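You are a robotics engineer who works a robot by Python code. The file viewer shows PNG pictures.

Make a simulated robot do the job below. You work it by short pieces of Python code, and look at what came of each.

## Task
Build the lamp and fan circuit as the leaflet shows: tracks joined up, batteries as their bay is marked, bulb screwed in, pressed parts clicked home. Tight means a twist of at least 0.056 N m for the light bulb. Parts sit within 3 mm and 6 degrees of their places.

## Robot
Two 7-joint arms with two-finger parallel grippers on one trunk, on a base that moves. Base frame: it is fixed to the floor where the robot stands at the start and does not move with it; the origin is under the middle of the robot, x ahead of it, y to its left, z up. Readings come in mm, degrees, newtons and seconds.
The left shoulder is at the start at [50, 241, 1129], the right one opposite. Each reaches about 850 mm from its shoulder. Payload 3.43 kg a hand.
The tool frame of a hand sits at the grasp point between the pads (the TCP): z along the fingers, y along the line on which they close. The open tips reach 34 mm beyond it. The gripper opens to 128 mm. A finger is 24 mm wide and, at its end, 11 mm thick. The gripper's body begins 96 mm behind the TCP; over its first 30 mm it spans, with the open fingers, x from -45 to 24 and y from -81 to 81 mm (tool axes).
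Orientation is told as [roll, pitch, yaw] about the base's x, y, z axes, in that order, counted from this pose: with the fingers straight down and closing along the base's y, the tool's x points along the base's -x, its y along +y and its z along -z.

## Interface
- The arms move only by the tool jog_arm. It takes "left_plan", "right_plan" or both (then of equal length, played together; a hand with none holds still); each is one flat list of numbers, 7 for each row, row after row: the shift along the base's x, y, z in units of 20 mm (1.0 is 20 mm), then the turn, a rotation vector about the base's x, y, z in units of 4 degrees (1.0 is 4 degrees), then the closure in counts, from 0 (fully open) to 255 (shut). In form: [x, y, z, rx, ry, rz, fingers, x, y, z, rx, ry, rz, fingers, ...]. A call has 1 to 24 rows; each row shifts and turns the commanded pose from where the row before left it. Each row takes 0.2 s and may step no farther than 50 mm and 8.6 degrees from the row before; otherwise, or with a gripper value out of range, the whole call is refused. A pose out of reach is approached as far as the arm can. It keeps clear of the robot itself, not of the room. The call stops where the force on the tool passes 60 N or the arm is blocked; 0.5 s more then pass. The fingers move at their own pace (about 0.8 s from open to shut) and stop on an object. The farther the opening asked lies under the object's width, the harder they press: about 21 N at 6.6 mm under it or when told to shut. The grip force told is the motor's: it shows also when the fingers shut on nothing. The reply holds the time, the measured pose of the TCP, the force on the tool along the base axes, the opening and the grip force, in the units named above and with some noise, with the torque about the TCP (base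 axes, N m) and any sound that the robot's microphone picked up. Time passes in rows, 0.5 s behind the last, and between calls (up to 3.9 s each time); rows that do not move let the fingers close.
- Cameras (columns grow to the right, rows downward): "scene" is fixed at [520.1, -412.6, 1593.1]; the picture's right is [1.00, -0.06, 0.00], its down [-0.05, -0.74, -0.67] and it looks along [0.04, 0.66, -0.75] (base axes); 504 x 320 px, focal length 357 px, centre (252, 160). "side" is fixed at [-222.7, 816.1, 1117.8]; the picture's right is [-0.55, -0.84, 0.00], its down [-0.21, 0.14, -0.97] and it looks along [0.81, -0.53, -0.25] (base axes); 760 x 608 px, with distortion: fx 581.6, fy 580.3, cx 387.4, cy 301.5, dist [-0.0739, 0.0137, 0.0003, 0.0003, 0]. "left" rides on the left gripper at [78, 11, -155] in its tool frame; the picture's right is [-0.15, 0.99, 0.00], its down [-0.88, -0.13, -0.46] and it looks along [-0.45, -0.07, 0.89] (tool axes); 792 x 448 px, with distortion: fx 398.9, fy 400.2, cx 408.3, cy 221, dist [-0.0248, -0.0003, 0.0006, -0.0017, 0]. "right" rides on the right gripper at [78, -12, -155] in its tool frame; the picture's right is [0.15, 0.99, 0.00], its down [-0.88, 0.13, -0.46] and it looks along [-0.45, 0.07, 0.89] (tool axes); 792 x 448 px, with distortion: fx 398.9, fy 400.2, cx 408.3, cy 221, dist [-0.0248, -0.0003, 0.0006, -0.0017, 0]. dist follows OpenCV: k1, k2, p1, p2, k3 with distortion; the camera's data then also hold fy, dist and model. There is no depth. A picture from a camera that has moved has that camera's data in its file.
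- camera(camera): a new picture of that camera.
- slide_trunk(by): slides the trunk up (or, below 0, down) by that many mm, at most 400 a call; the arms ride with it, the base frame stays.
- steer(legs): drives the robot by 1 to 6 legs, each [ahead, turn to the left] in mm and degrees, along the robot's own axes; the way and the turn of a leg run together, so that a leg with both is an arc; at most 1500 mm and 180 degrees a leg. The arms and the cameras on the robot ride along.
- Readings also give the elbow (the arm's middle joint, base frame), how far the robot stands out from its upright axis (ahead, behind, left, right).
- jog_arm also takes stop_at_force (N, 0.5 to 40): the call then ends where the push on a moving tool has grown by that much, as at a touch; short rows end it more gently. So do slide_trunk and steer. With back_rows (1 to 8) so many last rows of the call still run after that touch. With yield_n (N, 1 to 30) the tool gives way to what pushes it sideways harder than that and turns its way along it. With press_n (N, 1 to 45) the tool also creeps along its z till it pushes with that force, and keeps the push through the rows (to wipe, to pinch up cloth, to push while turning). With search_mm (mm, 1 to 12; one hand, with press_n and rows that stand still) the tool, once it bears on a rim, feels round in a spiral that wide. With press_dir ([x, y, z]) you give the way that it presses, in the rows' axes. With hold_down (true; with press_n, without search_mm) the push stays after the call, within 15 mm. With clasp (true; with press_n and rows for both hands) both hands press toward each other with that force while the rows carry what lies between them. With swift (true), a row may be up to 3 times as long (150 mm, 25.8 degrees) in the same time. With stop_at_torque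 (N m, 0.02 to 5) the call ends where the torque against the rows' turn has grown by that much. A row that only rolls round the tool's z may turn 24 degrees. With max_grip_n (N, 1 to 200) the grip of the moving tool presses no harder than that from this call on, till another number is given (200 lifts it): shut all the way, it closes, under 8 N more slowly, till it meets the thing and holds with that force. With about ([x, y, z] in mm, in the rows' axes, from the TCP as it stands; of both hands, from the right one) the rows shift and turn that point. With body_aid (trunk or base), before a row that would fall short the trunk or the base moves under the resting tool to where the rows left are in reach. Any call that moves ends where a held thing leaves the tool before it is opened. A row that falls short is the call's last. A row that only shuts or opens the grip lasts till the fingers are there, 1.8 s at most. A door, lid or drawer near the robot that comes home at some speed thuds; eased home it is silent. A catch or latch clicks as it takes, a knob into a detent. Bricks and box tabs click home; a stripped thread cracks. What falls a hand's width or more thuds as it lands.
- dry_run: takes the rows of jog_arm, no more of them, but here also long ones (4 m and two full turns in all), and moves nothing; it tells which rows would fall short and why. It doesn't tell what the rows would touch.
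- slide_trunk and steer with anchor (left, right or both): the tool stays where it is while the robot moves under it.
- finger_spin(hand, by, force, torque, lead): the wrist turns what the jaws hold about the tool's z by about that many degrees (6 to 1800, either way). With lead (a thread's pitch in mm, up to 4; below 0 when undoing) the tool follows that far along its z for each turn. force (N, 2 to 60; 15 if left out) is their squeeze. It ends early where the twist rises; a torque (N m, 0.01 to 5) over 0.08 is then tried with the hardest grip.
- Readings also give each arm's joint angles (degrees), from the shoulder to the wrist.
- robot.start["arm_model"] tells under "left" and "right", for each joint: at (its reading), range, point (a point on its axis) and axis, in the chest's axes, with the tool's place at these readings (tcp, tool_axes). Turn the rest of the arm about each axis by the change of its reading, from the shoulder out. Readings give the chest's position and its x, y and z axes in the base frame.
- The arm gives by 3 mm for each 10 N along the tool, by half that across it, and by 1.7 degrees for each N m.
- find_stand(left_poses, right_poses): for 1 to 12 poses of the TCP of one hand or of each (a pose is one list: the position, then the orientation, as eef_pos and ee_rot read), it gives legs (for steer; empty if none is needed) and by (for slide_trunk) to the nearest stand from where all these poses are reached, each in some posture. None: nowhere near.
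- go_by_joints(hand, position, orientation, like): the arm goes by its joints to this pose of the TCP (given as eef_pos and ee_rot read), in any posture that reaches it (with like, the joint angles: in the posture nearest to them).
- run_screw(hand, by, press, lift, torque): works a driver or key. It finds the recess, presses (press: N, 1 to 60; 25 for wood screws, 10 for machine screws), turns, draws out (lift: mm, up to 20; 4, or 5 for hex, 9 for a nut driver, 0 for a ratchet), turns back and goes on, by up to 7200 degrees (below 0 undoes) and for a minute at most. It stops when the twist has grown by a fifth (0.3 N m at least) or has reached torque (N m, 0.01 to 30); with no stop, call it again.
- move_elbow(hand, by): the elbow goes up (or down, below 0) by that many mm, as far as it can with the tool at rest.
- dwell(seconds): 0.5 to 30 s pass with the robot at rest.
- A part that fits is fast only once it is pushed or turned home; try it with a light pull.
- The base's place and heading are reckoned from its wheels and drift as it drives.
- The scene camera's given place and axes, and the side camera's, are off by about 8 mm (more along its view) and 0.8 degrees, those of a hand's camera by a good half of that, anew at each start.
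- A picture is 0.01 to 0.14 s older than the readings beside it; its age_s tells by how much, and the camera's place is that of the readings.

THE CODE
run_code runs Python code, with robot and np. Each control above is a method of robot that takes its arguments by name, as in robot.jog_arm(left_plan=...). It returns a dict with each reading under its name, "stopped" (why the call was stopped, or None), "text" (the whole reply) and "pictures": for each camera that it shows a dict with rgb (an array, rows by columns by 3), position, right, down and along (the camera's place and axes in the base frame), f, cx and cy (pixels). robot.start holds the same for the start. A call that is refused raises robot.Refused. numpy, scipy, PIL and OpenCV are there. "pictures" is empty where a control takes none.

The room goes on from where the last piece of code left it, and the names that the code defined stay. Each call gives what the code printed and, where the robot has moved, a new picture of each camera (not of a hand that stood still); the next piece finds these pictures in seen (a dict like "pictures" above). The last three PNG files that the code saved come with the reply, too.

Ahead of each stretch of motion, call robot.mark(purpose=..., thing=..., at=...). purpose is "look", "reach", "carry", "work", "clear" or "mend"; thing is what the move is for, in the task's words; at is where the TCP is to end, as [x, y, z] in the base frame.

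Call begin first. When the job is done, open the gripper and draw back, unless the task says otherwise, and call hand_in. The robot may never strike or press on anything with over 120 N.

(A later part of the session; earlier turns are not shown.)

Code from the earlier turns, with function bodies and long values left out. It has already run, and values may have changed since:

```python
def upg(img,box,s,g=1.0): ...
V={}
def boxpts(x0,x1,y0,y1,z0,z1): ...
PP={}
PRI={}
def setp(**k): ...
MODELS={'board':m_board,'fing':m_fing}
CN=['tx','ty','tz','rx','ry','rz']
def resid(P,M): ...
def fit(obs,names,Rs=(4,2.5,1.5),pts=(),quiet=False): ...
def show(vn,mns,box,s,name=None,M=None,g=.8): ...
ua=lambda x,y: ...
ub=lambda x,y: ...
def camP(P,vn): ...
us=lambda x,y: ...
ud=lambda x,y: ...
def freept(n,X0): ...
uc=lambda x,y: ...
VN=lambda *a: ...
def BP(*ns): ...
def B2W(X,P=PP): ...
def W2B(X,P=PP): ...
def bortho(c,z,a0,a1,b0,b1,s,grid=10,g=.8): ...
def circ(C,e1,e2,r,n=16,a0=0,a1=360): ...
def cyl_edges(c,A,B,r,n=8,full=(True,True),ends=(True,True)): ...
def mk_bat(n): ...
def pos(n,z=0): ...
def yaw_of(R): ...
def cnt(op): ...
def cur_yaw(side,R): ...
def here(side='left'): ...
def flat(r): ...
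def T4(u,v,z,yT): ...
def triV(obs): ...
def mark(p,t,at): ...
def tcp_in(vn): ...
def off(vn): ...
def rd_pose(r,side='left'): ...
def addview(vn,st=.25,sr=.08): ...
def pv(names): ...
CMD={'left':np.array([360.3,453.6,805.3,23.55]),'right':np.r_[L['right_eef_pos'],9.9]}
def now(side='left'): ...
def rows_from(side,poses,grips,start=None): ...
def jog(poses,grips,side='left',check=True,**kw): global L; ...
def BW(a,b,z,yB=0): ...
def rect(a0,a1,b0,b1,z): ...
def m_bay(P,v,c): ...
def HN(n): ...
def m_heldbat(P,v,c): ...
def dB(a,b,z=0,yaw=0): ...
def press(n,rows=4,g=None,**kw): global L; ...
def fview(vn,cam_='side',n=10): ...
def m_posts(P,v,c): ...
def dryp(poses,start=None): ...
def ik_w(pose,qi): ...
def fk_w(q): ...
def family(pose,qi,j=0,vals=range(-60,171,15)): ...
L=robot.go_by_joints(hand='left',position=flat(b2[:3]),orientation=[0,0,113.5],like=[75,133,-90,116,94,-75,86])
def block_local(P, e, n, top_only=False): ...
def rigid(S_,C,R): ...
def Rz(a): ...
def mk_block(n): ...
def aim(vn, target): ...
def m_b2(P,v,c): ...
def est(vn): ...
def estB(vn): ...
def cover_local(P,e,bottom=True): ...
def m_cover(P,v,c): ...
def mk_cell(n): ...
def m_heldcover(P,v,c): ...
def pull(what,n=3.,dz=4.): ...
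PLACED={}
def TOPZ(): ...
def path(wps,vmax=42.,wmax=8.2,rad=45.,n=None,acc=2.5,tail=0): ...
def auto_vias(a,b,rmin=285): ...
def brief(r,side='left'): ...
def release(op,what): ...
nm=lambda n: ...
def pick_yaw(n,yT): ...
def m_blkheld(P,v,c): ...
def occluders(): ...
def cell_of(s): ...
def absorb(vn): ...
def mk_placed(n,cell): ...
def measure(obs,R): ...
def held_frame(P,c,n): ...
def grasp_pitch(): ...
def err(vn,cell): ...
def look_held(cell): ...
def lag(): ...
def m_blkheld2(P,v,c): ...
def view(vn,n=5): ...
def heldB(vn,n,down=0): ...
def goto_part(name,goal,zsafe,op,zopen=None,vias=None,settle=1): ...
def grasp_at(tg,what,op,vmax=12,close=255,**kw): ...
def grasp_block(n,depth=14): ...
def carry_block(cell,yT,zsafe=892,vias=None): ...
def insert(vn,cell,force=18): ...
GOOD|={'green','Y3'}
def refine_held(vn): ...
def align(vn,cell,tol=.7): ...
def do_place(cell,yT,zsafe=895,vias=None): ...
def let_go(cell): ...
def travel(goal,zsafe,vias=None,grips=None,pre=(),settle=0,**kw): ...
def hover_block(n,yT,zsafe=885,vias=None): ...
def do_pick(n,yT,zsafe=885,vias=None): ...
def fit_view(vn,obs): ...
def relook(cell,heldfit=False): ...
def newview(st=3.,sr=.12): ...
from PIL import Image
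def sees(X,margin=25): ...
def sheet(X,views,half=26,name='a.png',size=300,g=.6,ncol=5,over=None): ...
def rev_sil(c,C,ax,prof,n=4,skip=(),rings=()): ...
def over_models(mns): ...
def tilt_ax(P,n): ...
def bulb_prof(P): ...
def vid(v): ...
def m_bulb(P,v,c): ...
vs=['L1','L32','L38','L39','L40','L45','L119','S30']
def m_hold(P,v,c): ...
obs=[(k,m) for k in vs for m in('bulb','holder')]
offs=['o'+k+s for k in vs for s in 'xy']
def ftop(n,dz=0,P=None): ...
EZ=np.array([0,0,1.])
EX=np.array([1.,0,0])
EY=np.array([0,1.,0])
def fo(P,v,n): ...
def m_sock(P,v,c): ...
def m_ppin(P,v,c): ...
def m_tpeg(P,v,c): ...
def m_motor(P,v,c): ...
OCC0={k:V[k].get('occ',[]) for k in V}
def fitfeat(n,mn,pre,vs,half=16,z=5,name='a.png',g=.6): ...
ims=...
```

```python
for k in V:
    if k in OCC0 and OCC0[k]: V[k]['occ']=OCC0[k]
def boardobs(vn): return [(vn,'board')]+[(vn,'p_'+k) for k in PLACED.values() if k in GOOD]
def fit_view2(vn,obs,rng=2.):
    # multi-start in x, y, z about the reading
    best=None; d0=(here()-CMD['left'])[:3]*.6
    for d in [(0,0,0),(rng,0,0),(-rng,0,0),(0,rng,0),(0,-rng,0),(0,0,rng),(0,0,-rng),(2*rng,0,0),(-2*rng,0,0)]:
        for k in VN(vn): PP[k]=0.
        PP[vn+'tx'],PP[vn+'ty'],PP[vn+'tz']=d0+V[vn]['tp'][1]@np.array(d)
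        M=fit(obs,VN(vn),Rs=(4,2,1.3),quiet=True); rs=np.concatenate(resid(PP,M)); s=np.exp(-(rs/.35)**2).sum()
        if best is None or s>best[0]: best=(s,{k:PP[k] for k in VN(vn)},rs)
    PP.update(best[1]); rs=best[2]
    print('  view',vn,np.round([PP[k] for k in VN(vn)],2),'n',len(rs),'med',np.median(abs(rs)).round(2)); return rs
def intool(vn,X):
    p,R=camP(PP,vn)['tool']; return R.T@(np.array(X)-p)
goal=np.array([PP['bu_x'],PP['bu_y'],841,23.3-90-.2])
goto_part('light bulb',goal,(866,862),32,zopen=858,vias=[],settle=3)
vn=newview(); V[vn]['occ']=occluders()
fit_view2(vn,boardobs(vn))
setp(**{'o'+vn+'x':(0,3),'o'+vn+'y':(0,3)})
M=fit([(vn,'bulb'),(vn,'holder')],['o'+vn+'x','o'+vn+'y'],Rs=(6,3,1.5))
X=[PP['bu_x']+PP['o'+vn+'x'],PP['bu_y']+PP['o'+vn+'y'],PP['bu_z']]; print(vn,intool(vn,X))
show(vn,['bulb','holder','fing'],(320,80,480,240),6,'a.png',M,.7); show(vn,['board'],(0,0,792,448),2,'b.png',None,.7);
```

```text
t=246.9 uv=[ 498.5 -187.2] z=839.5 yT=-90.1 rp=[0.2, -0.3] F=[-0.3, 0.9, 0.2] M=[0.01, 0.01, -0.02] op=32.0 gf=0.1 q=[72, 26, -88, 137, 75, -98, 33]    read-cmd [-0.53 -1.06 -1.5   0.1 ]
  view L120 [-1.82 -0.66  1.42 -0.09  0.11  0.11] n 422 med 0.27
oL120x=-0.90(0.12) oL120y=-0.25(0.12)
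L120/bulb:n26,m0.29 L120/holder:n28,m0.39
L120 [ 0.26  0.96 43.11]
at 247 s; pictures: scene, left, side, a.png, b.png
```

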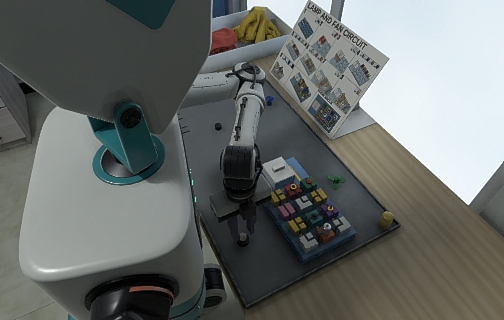

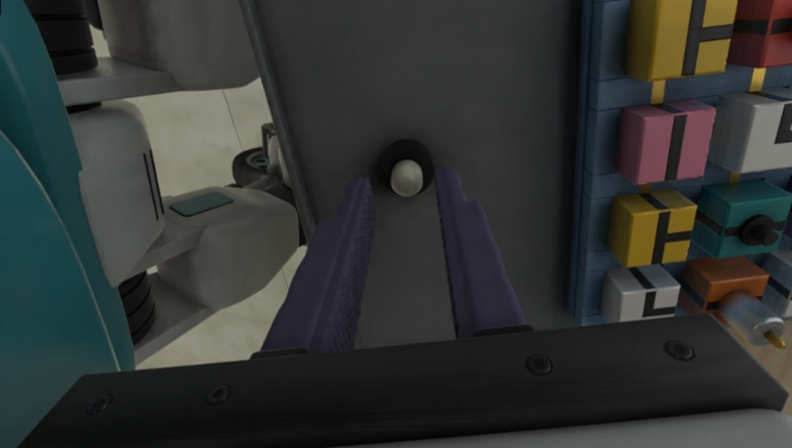

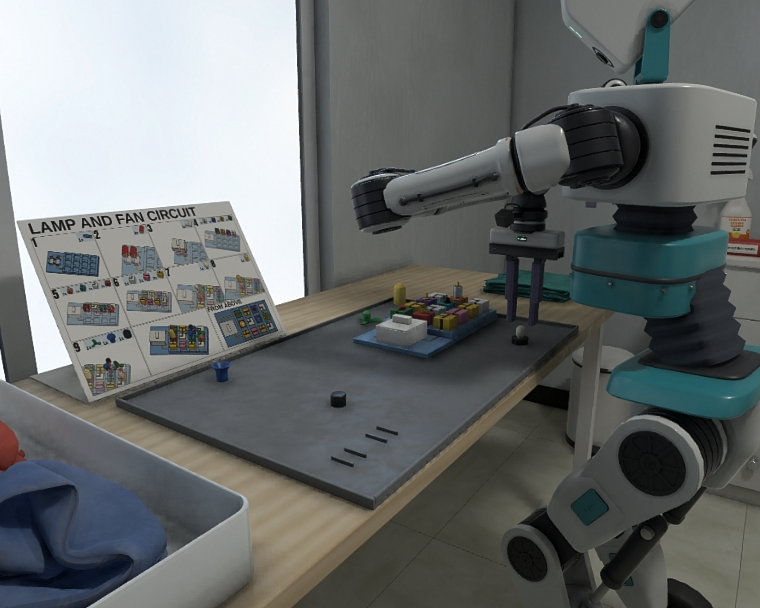

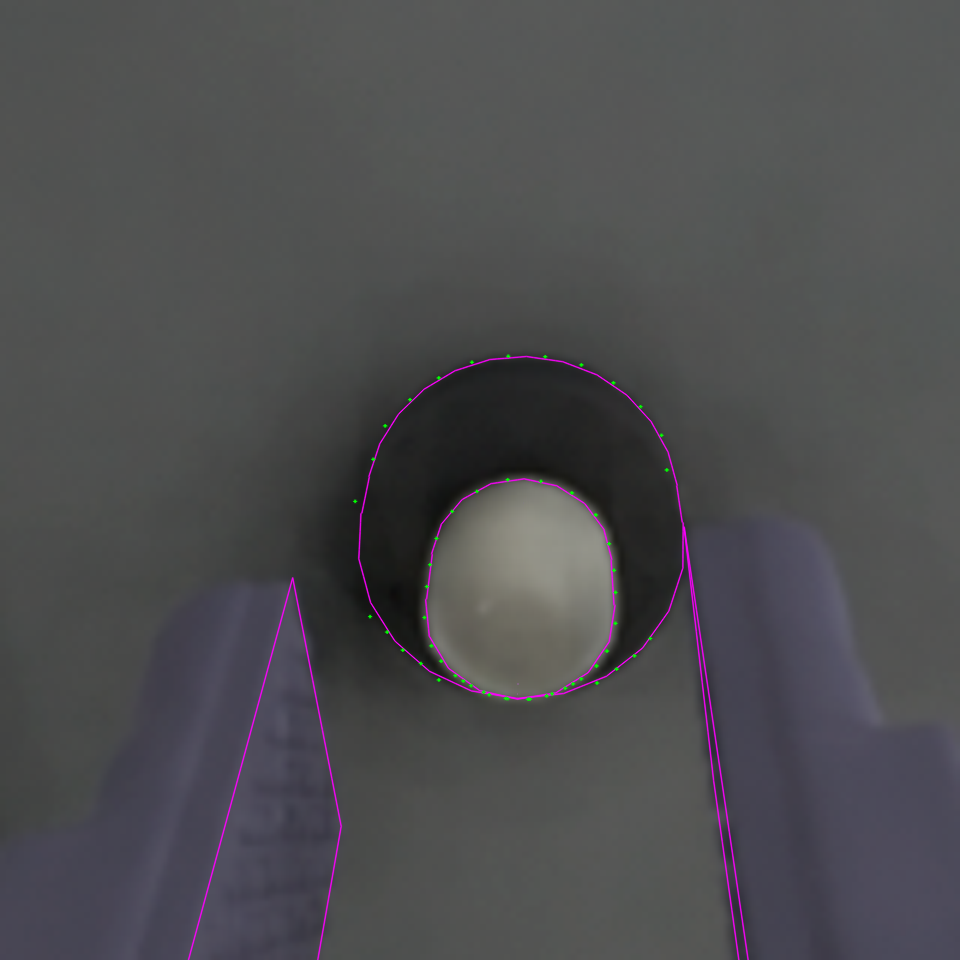

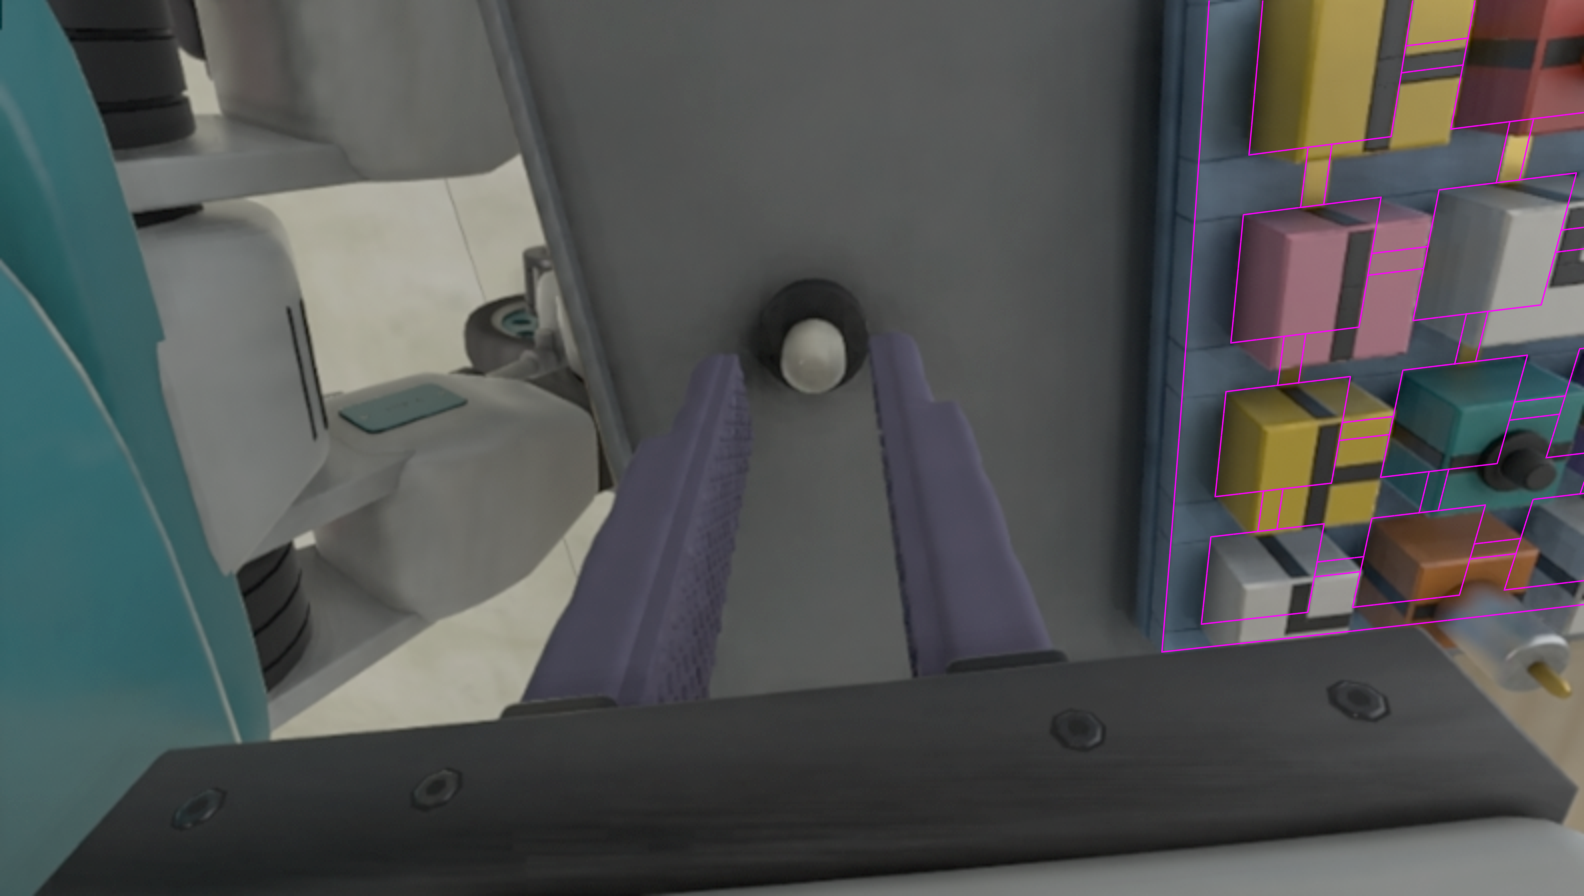

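```python
def tool_shift(vn,dx,dy):
    R=V[vn]['tp'][1]; d=R@np.array([dx,dy,0]); return np.array([d[0],d[1],0,0])
g=CMD['left']+tool_shift(vn,.5,.96); g[2]=814.3
mark('reach','light bulb',g)
pl=path([CMD['left'],g],vmax=10,acc=2,tail=1); jog(np.vstack([pl,g]),cnt(32))
def look_bulb():
    vn=newview(); V[vn]['occ']=occluders(); fit_view2(vn,boardobs(vn))
    setp(**{'o'+vn+'x':(0,3),'o'+vn+'y':(0,3)})
    M=fit([(vn,'bulb'),(vn,'holder')],['o'+vn+'x','o'+vn+'y'],Rs=(6,3,1.5))
    X=[PP['bu_x']+PP['o'+vn+'x'],PP['bu_y']+PP['o'+vn+'y'],PP['bu_z']]; print(vn,intool(vn,X))
    show(vn,['bulb','holder','fing'],(320,110,480,270),6,'a.png',M,.7); return vn
vn=look_bulb()
fview('S31','side'); c=camP(PP,'S31'); upg(c['rgb'],(490,295,550,355),15,.6).save('b.png')
```

```text
t=248.6 uv=[ 499.1 -186.8] z=813.7 yT=-90.1 rp=[0.2, -0.3] F=[-0.6, -0.8, -0.2] M=[0.01, -0.03, 0.0] op=32.0 gf=0.0 q=[70, 27, -92, 135, 69, -95, 31]    read-cmd [-0.82 -1.19 -0.6   0.1 ]
  view L121 [-1.83  0.3   0.7  -0.13 -0.08 -0.02] n 357 med 0.25
oL121x=-1.03(0.10) oL121y=0.11(0.10)
L121/bulb:n32,m0.26 L121/holder:n31,m0.29
L121 [-0.86 -0.36 15.7 ]
at 249 s; pictures: scene, left, side, a.png, b.png
```

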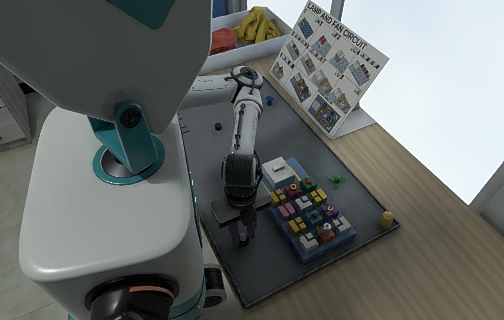

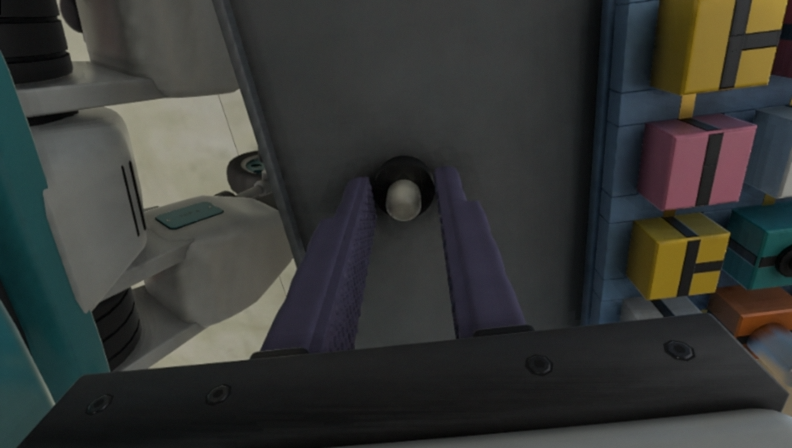

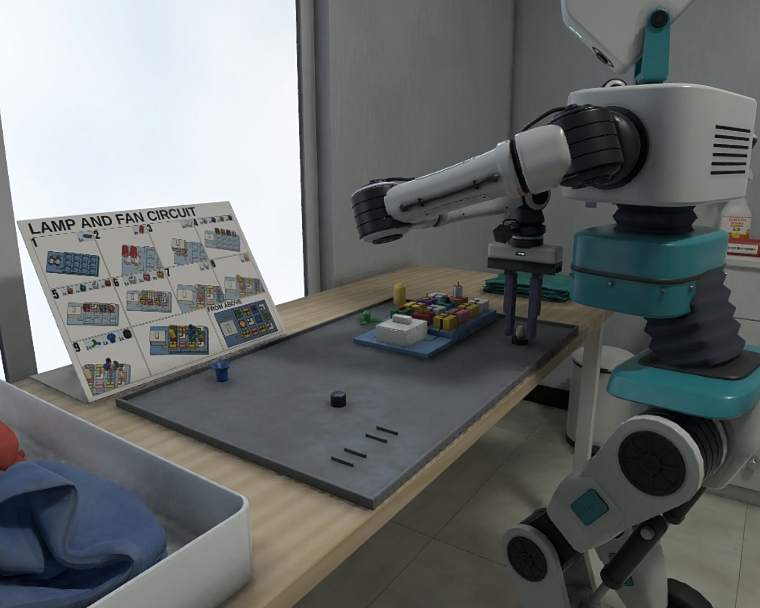

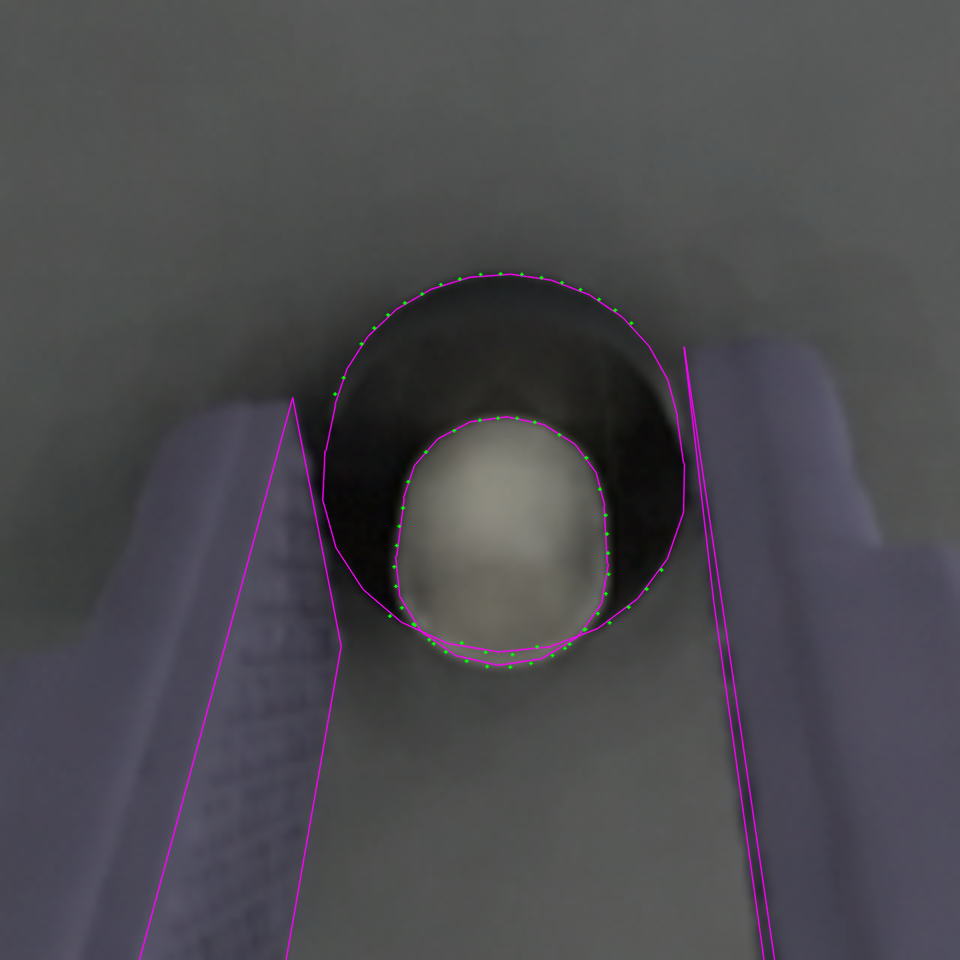

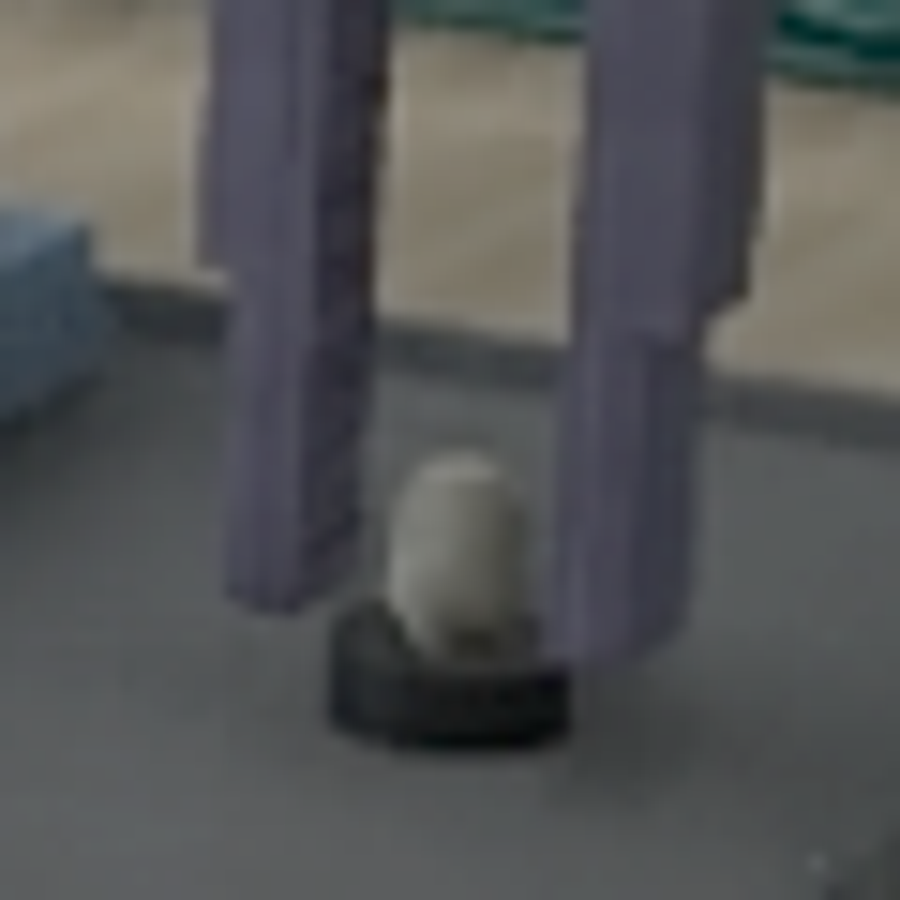

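```python
g=CMD['left']+tool_shift(vn,-.6,-.3)
mark('reach','light bulb',g)
jog([g,g],[cnt(32),255],max_grip_n=15,check=False)
print(L['text'][:900])
vn=look_bulb()
```

```text
t=250.3 uv=[ 499.6 -188. ] z=814.1 yT=-90.1 rp=[0.2, -0.2] F=[-0.4, 0.2, 0.6] M=[0.0, -0.03, -0.05] op=16.1 gf=12.2 q=[70, 26, -91, 135, 70, -96, 32]    read-cmd [ 0.12 -1.52 -0.2   0.1 ]
time_s: 250.3
left_eef_pos: [533.2, 24.9, 814.1]
left_ee_rot: [0.2, -0.2, -66.8]
left_force: [-0.4, 0.2, 0.6]
left_moment: [0.0, -0.03, -0.05]
left_opening: 16.1
left_finger_force: 12.2
left_joint angles: [69.8, 26.3, -91.3, 135.3, 69.6, -95.5, 31.6]
left_elbow: [556.2, 326.8, 1029.0]
right_eef_pos: [698.9, -421.5, 1029.6]
right_ee_rot: [0.0, -0.1, 9.9]
right_force: [0.5, 0.1, -0.3]
right_moment: [0.02, -0.01, -0.05]
right_opening: 128.0
right_finger_force: 0.1
right_joint angles: [114.6, 84.3, -88.3, 117.5, -74.9, 111.9, -143.8]
right_elbow: [492.4, -609.4, 1151.5]
left joints allow a turn about the tool's z of: [210.0, -150.0]
trunk travel left (down, up): [-299.0, 102.0]
robot x, y, heading: [305.9, -84.8, 9.9]
stands out: [386.0, 280.0, 418.0, 609.0]
chest position: [304.6, -85.5, 1127.3]
chest axes: [[0.9851, 0.1721, 0.0], [-0.1721, 0.9851, 0.0], [0.0, 0.0, 1.0]]
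  view L122 [-1.93 -0.13  1.78 -0.1  -0.08  0.01] n 345 med 0.24
oL122x=-1.09(0.24) oL122y=0.11(0.15)
L122/bulb:n8,m0.47 L122/holder:n19,m0.20
L122 [ 0.08  0.14 16.77]
at 250 s; pictures: scene, left, side, a.png
```

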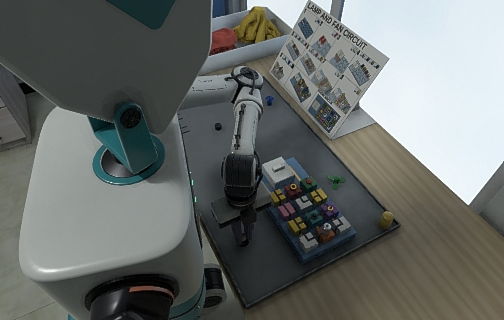

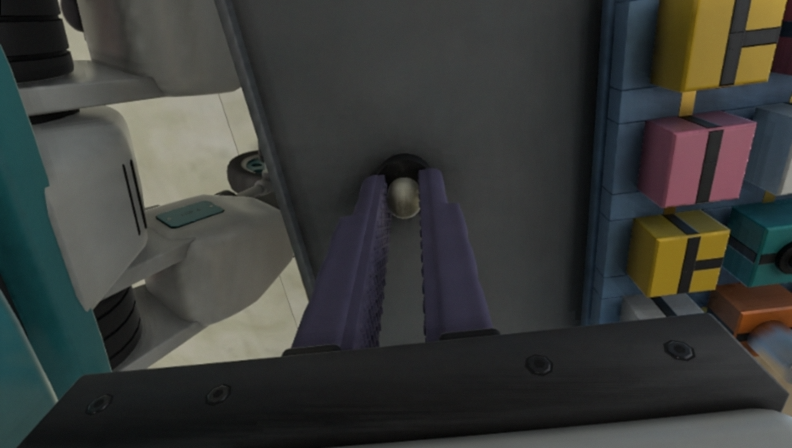

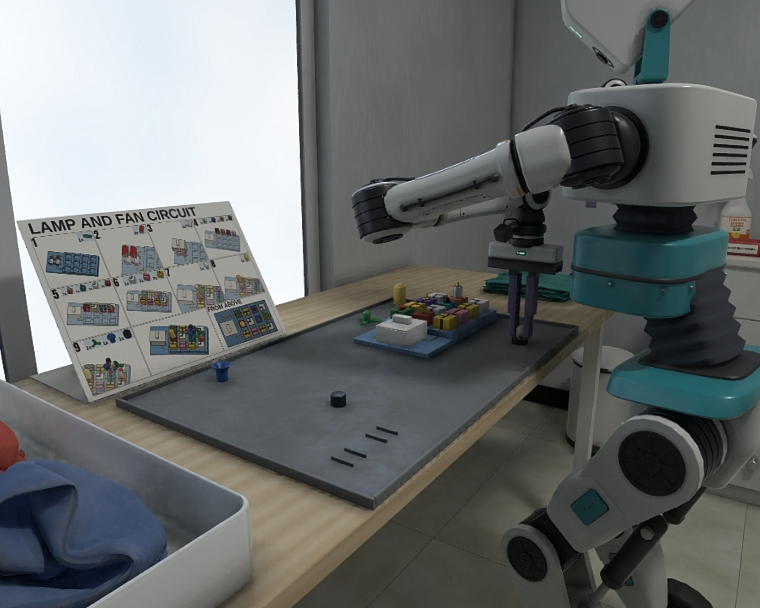

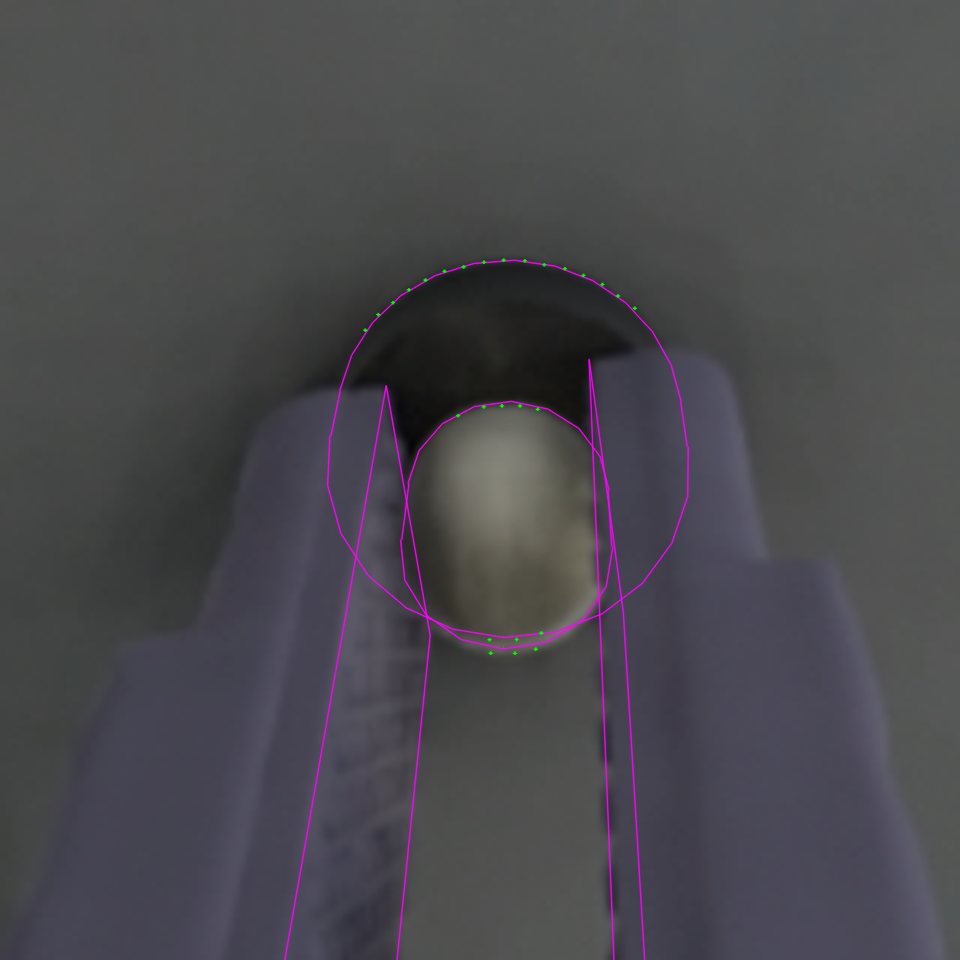

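```python
c0=CMD['left'].copy()
mark('carry','light bulb',c0+[0,0,34,0])
jog([c0+[0,0,z,0] for z in(2,6,11,18,26,31,34)],255)
vn=newview(); vb=vn
upg(V[vn]['rgb'],(340,110,470,240),7,.6).save('a.png')
fview('S32','side'); upg(V['S32']['rgb'],(490,285,550,355),14,.6).save('b.png')
```

```text
t=252.0 uv=[ 500.5 -186.9] z=848.1 yT=-90.1 rp=[0.2, -0.3] F=[0.3, 0.2, 0.0] M=[0.0, 0.02, 0.04] op=16.1 gf=11.9 q=[73, 26, -86, 137, 76, -98, 33]    read-cmd [ 0.52 -0.12 -0.2   0.1 ]
at 252 s; pictures: scene, left, side, a.png, b.png
```

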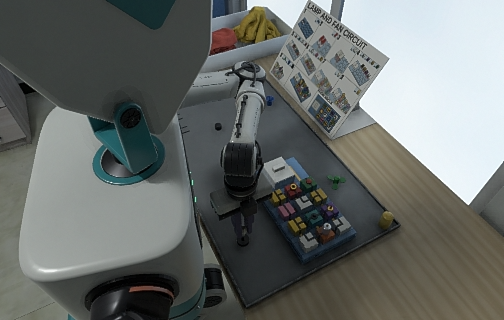

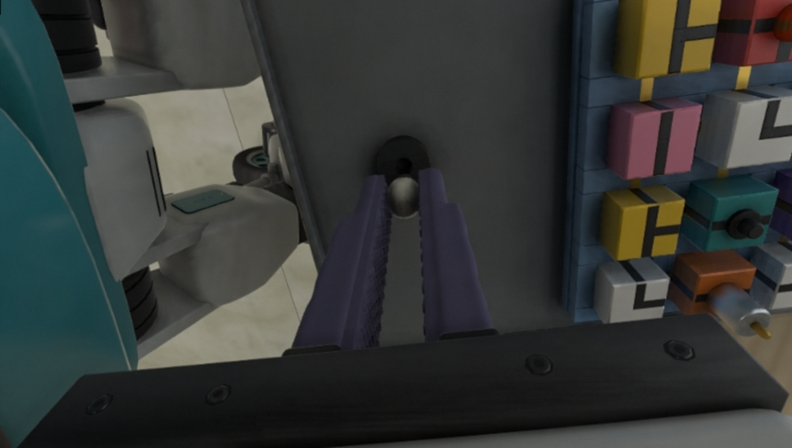

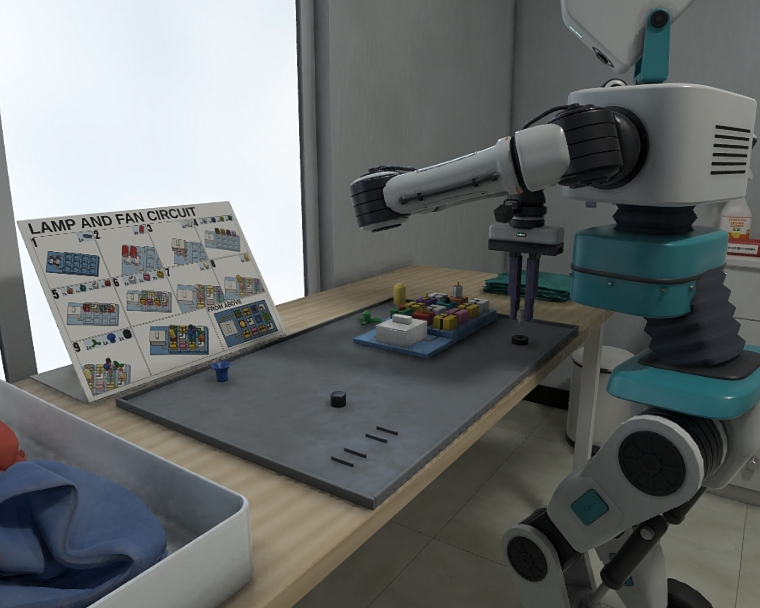

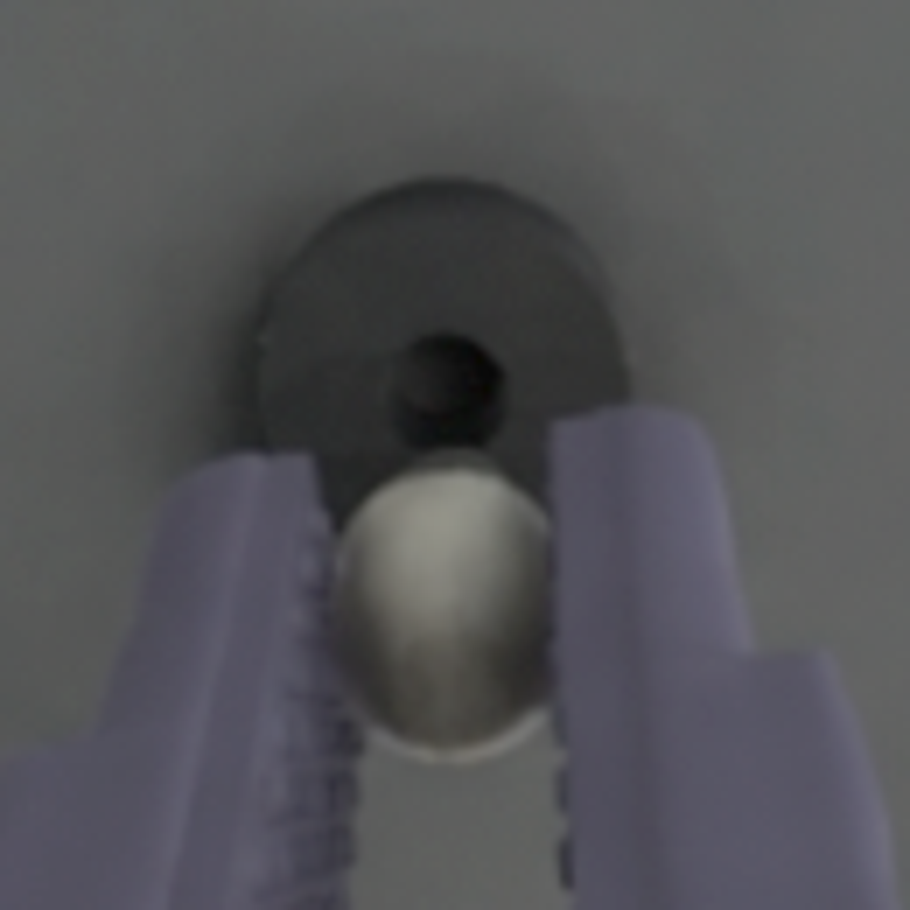

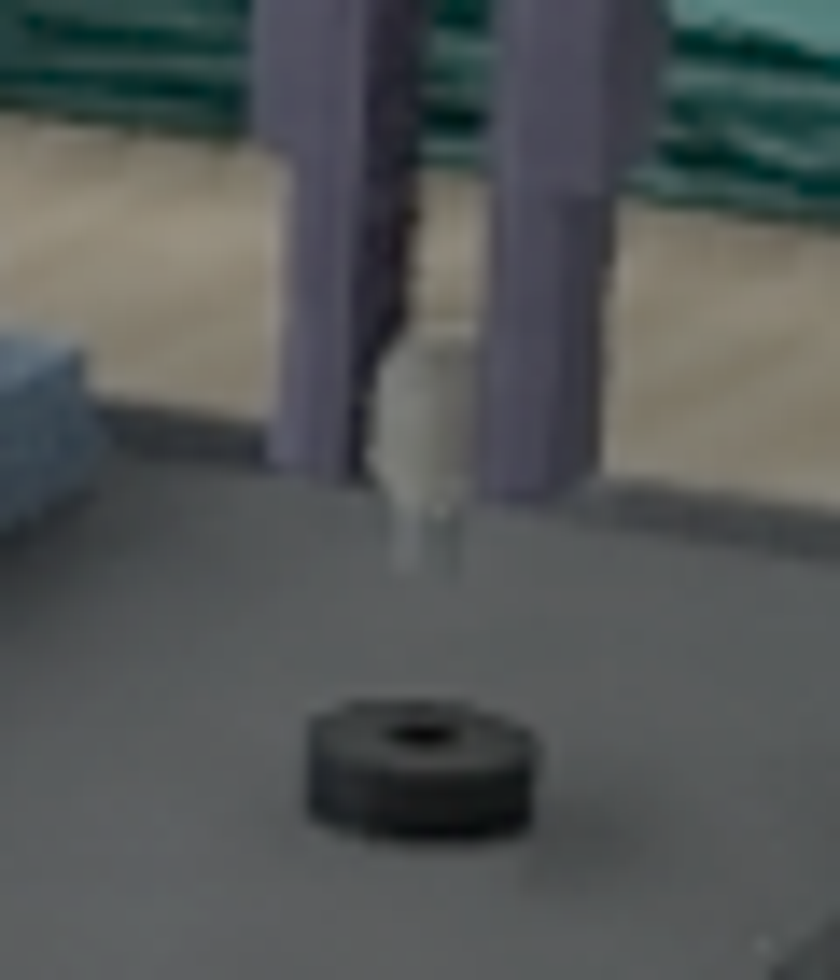

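```python
def m_hbulb(P,v,c):
    C,R=held_frame(P,c,'hu'); S1=rev_sil(c,C,R[:,2],bulb_prof(P),n=8,skip=[('e',1)])
    S2=rev_sil(c,C,R[:,2],[(4.7,-34),(4.7,-24)],n=8,skip=[('e',0),('v',1)])
    S_=np.vstack([S1,S2]); p,Rt_=c['tool']; y=((S_.mean(1)-C)@Rt_)[:,1]
    bad=np.r_[abs(y[:len(S1)])>6.3,abs(y[len(S1):])>2.8]; S_[bad,1]=S_[bad,0]+1e-4
    return S_
m_hbulb.trim=.1; MODELS['held_bulb']=m_hbulb
setp(hux=(0,1),huy=(0,.2),huz=(15.7,.6),hurx=(0,.2),hury=(0,1.),hurz=(0,.01))
V[vb]['occ']=[]
M=fit([(vb,'held_bulb')],HN('hu'),Rs=(2,1.3,1.3))
show(vb,['held_bulb'],(360,150,450,240),9,'a.png',M,.6)
S=ftop('red',PP['so_h'])
goal=np.r_[S[:2],S[2]+6+49.7,CMD['left'][3]]; goal[:2]+=[1.2,.4]
mark('carry','light bulb',goal); travel(goal,(885,889),vias=[],settle=5)
def herr(vn,pre,down,T):
    C,R=held_frame(PP,camP(PP,vn),pre); X=C-R[:,2]*down; return X-T,np.degrees(R[:2,2])
def look_held(mn,pre,occ,fitheld=True,Rs=(2,1.3)):
    vn=newview(); V[vn]['occ']=[]
    if fitheld: fit([(vn,mn)],HN(pre)[:5],Rs=Rs,quiet=True); print('  held',np.round([PP[k] for k in HN(pre)],2))
    C,R=held_frame(PP,camP(PP,vn),pre); V[vn]['occ']=occluders()+[o@R.T+C for o in occ]
    fit_view2(vn,boardobs(vn)); return vn
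BOCC=[boxpts(-9,9,-9,9,-24,0),boxpts(-5,5,-5,5,-34,-24)]
vn=look_held('held_bulb','hu',BOCC); print(herr(vn,'hu',34,S))
show(vn,['held_bulb','sock','p_red'],(340,110,470,240),7,'b.png',None,.7);
```

```text
hux=0.23(0.33) huy=0.00(0.16) huz=15.52(0.56) hurx=0.00(0.20) hury=0.10(0.60) hurz=0.00(0.01)
L123/held_bulb:n23,m0.34
t=254.9 uv=[ 684.5 -130. ] z=877.0 yT=-90.1 rp=[0.2, -0.2] F=[-0.7, 0.6, 0.3] M=[0.01, 0.0, -0.01] op=16.1 gf=12.2 q=[81, 44, -81, 114, 84, -94, -7]    read-cmd [ 1.95  0.84 -0.44  0.1 ]
  held [ 0.45  0.04 15.77  0.   -0.48  0.  ]
  view L124 [ 0.73  1.67 -0.22 -0.06  0.02 -0.03] n 431 med 0.13
(array([2.12, 2.09, 5.71]), array([-0.44,  0.61]))
at 255 s; pictures: scene, left, side, a.png, b.png
```

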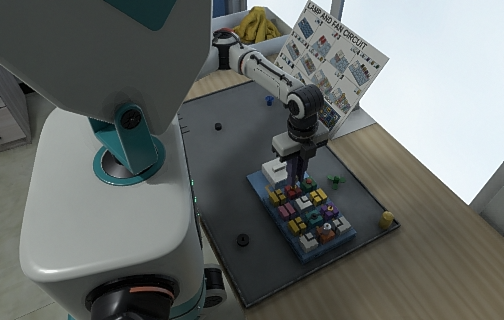

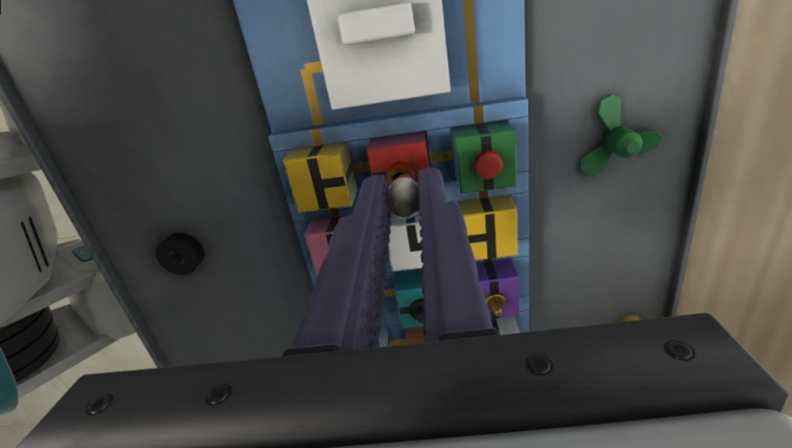

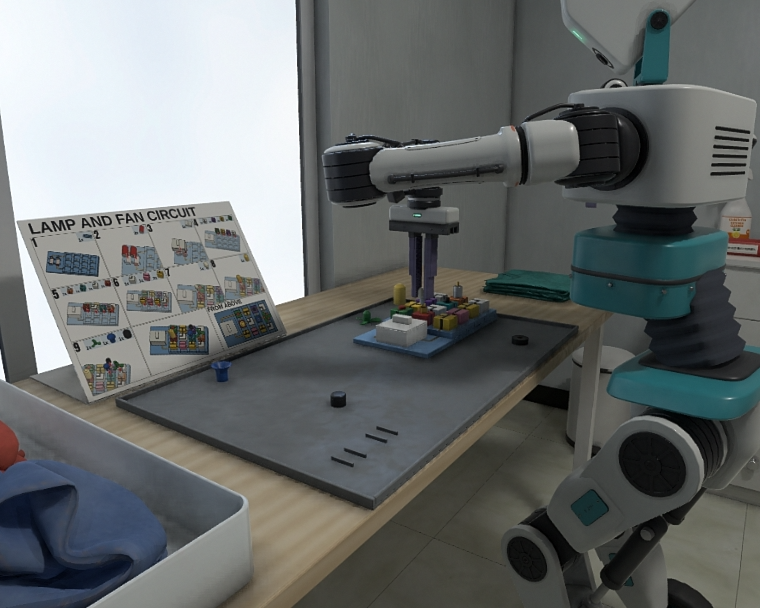

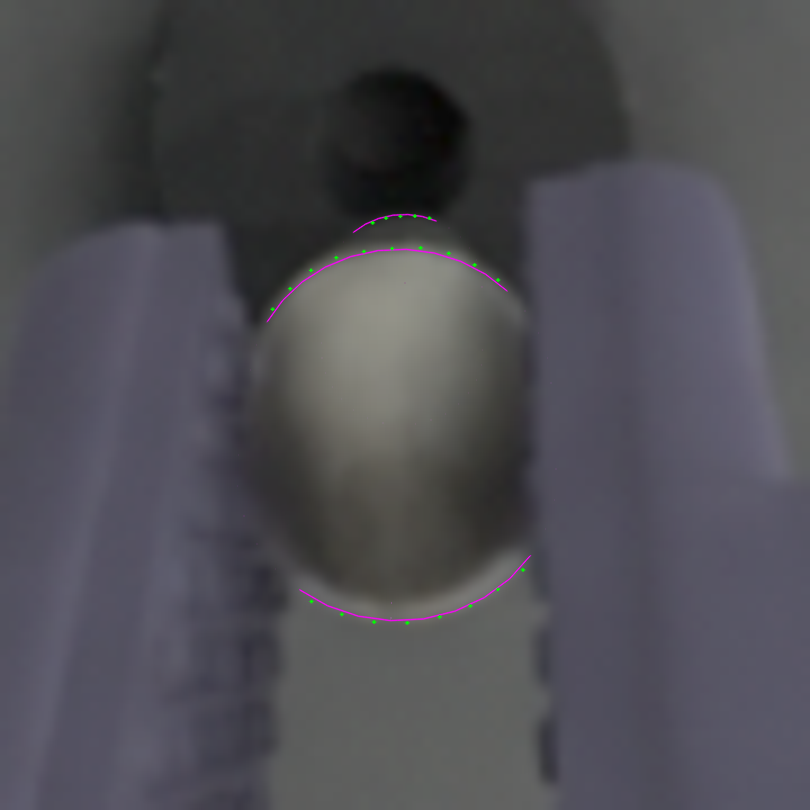

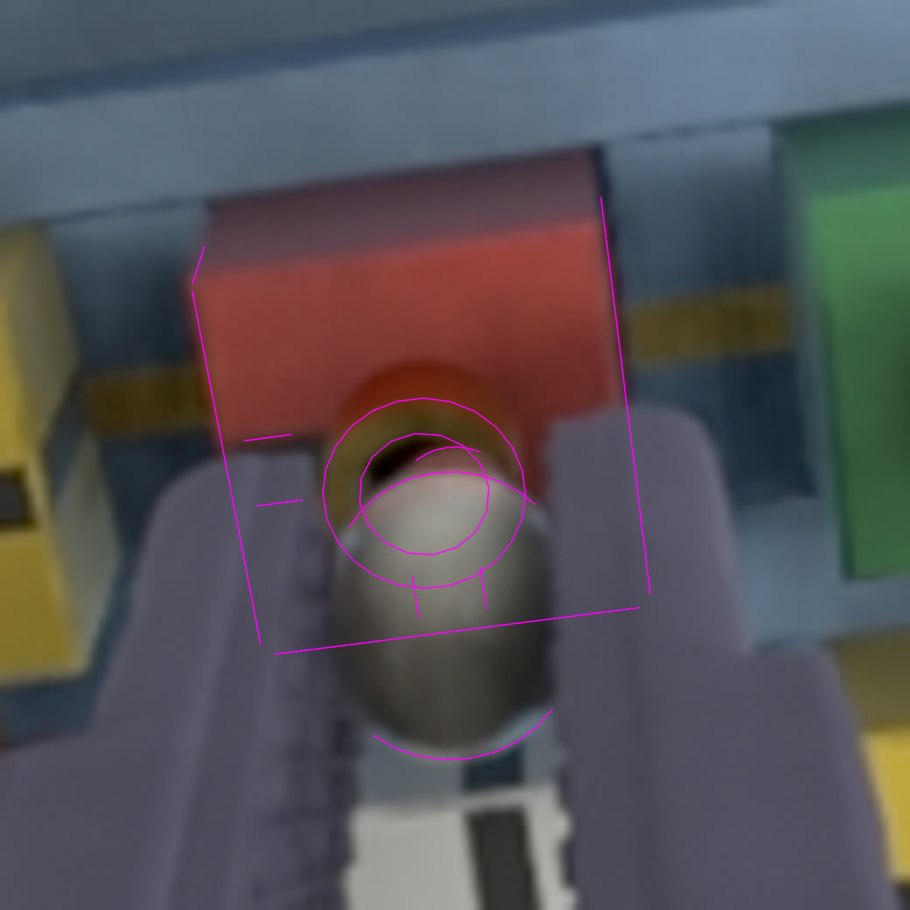

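```python
PP.update(hux=.3,huy=0.,huz=15.6,hurx=0.,hury=-.1)
def refit_block(vn,n):
    k='p_'+n
    for s in('_x','_y'): PRI[k+s]=(PRI[k+s][0],.6)
    C,R=held_frame(PP,camP(PP,vn),HP)
    M=fit([(vn,k)],[k+s for s in('_x','_y','_a')],Rs=(1.8,1.3),quiet=True); print('  block',n,np.round([PP[k+s] for s in('_x','_y','_a')],2)); return M
HP='hu'
old={k:PP[k] for k in PP if k.startswith('p_red')}
M=refit_block(vn,'red'); S2=ftop('red',PP['so_h']); print(S2-S)
PP.update(old); S=(S+S2)/2
e,t=herr(vn,'hu',34,S); print(e,t)
c1=CMD['left']+np.r_[-e[:2]*.8,-3.3,0]
mark('carry','light bulb',c1)
jog([CMD['left']+(c1-CMD['left'])*.6,c1,c1,c1],255,check=False)
vn=look_held('held_bulb','hu',BOCC,fitheld=False); print(herr(vn,'hu',34,S))
show(vn,['held_bulb','sock','p_red'],(340,110,470,240),7,'b.png',None,.7);
```

```text
block red [ -0.32  75.1  180.3 ]
[-0.13  0.14  0.  ]
[2.11 2.07 5.88] [-0.29  0.26]
t=255.8 uv=[ 681.2 -131. ] z=872.7 yT=-90.1 rp=[0.2, -0.2] F=[0.6, 0.1, -0.6] M=[0.03, -0.01, 0.02] op=16.1 gf=11.9 q=[80, 44, -82, 114, 84, -94, -7]    read-cmd [ 1.04  0.2  -1.44  0.1 ]
  view L125 [ 0.07  0.8  -0.69 -0.04  0.06 -0.05] n 433 med 0.16
(array([-0.28, -0.43,  2.11]), array([-0.24,  0.24]))
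at 256 s; pictures: scene, left, side, b.png
```

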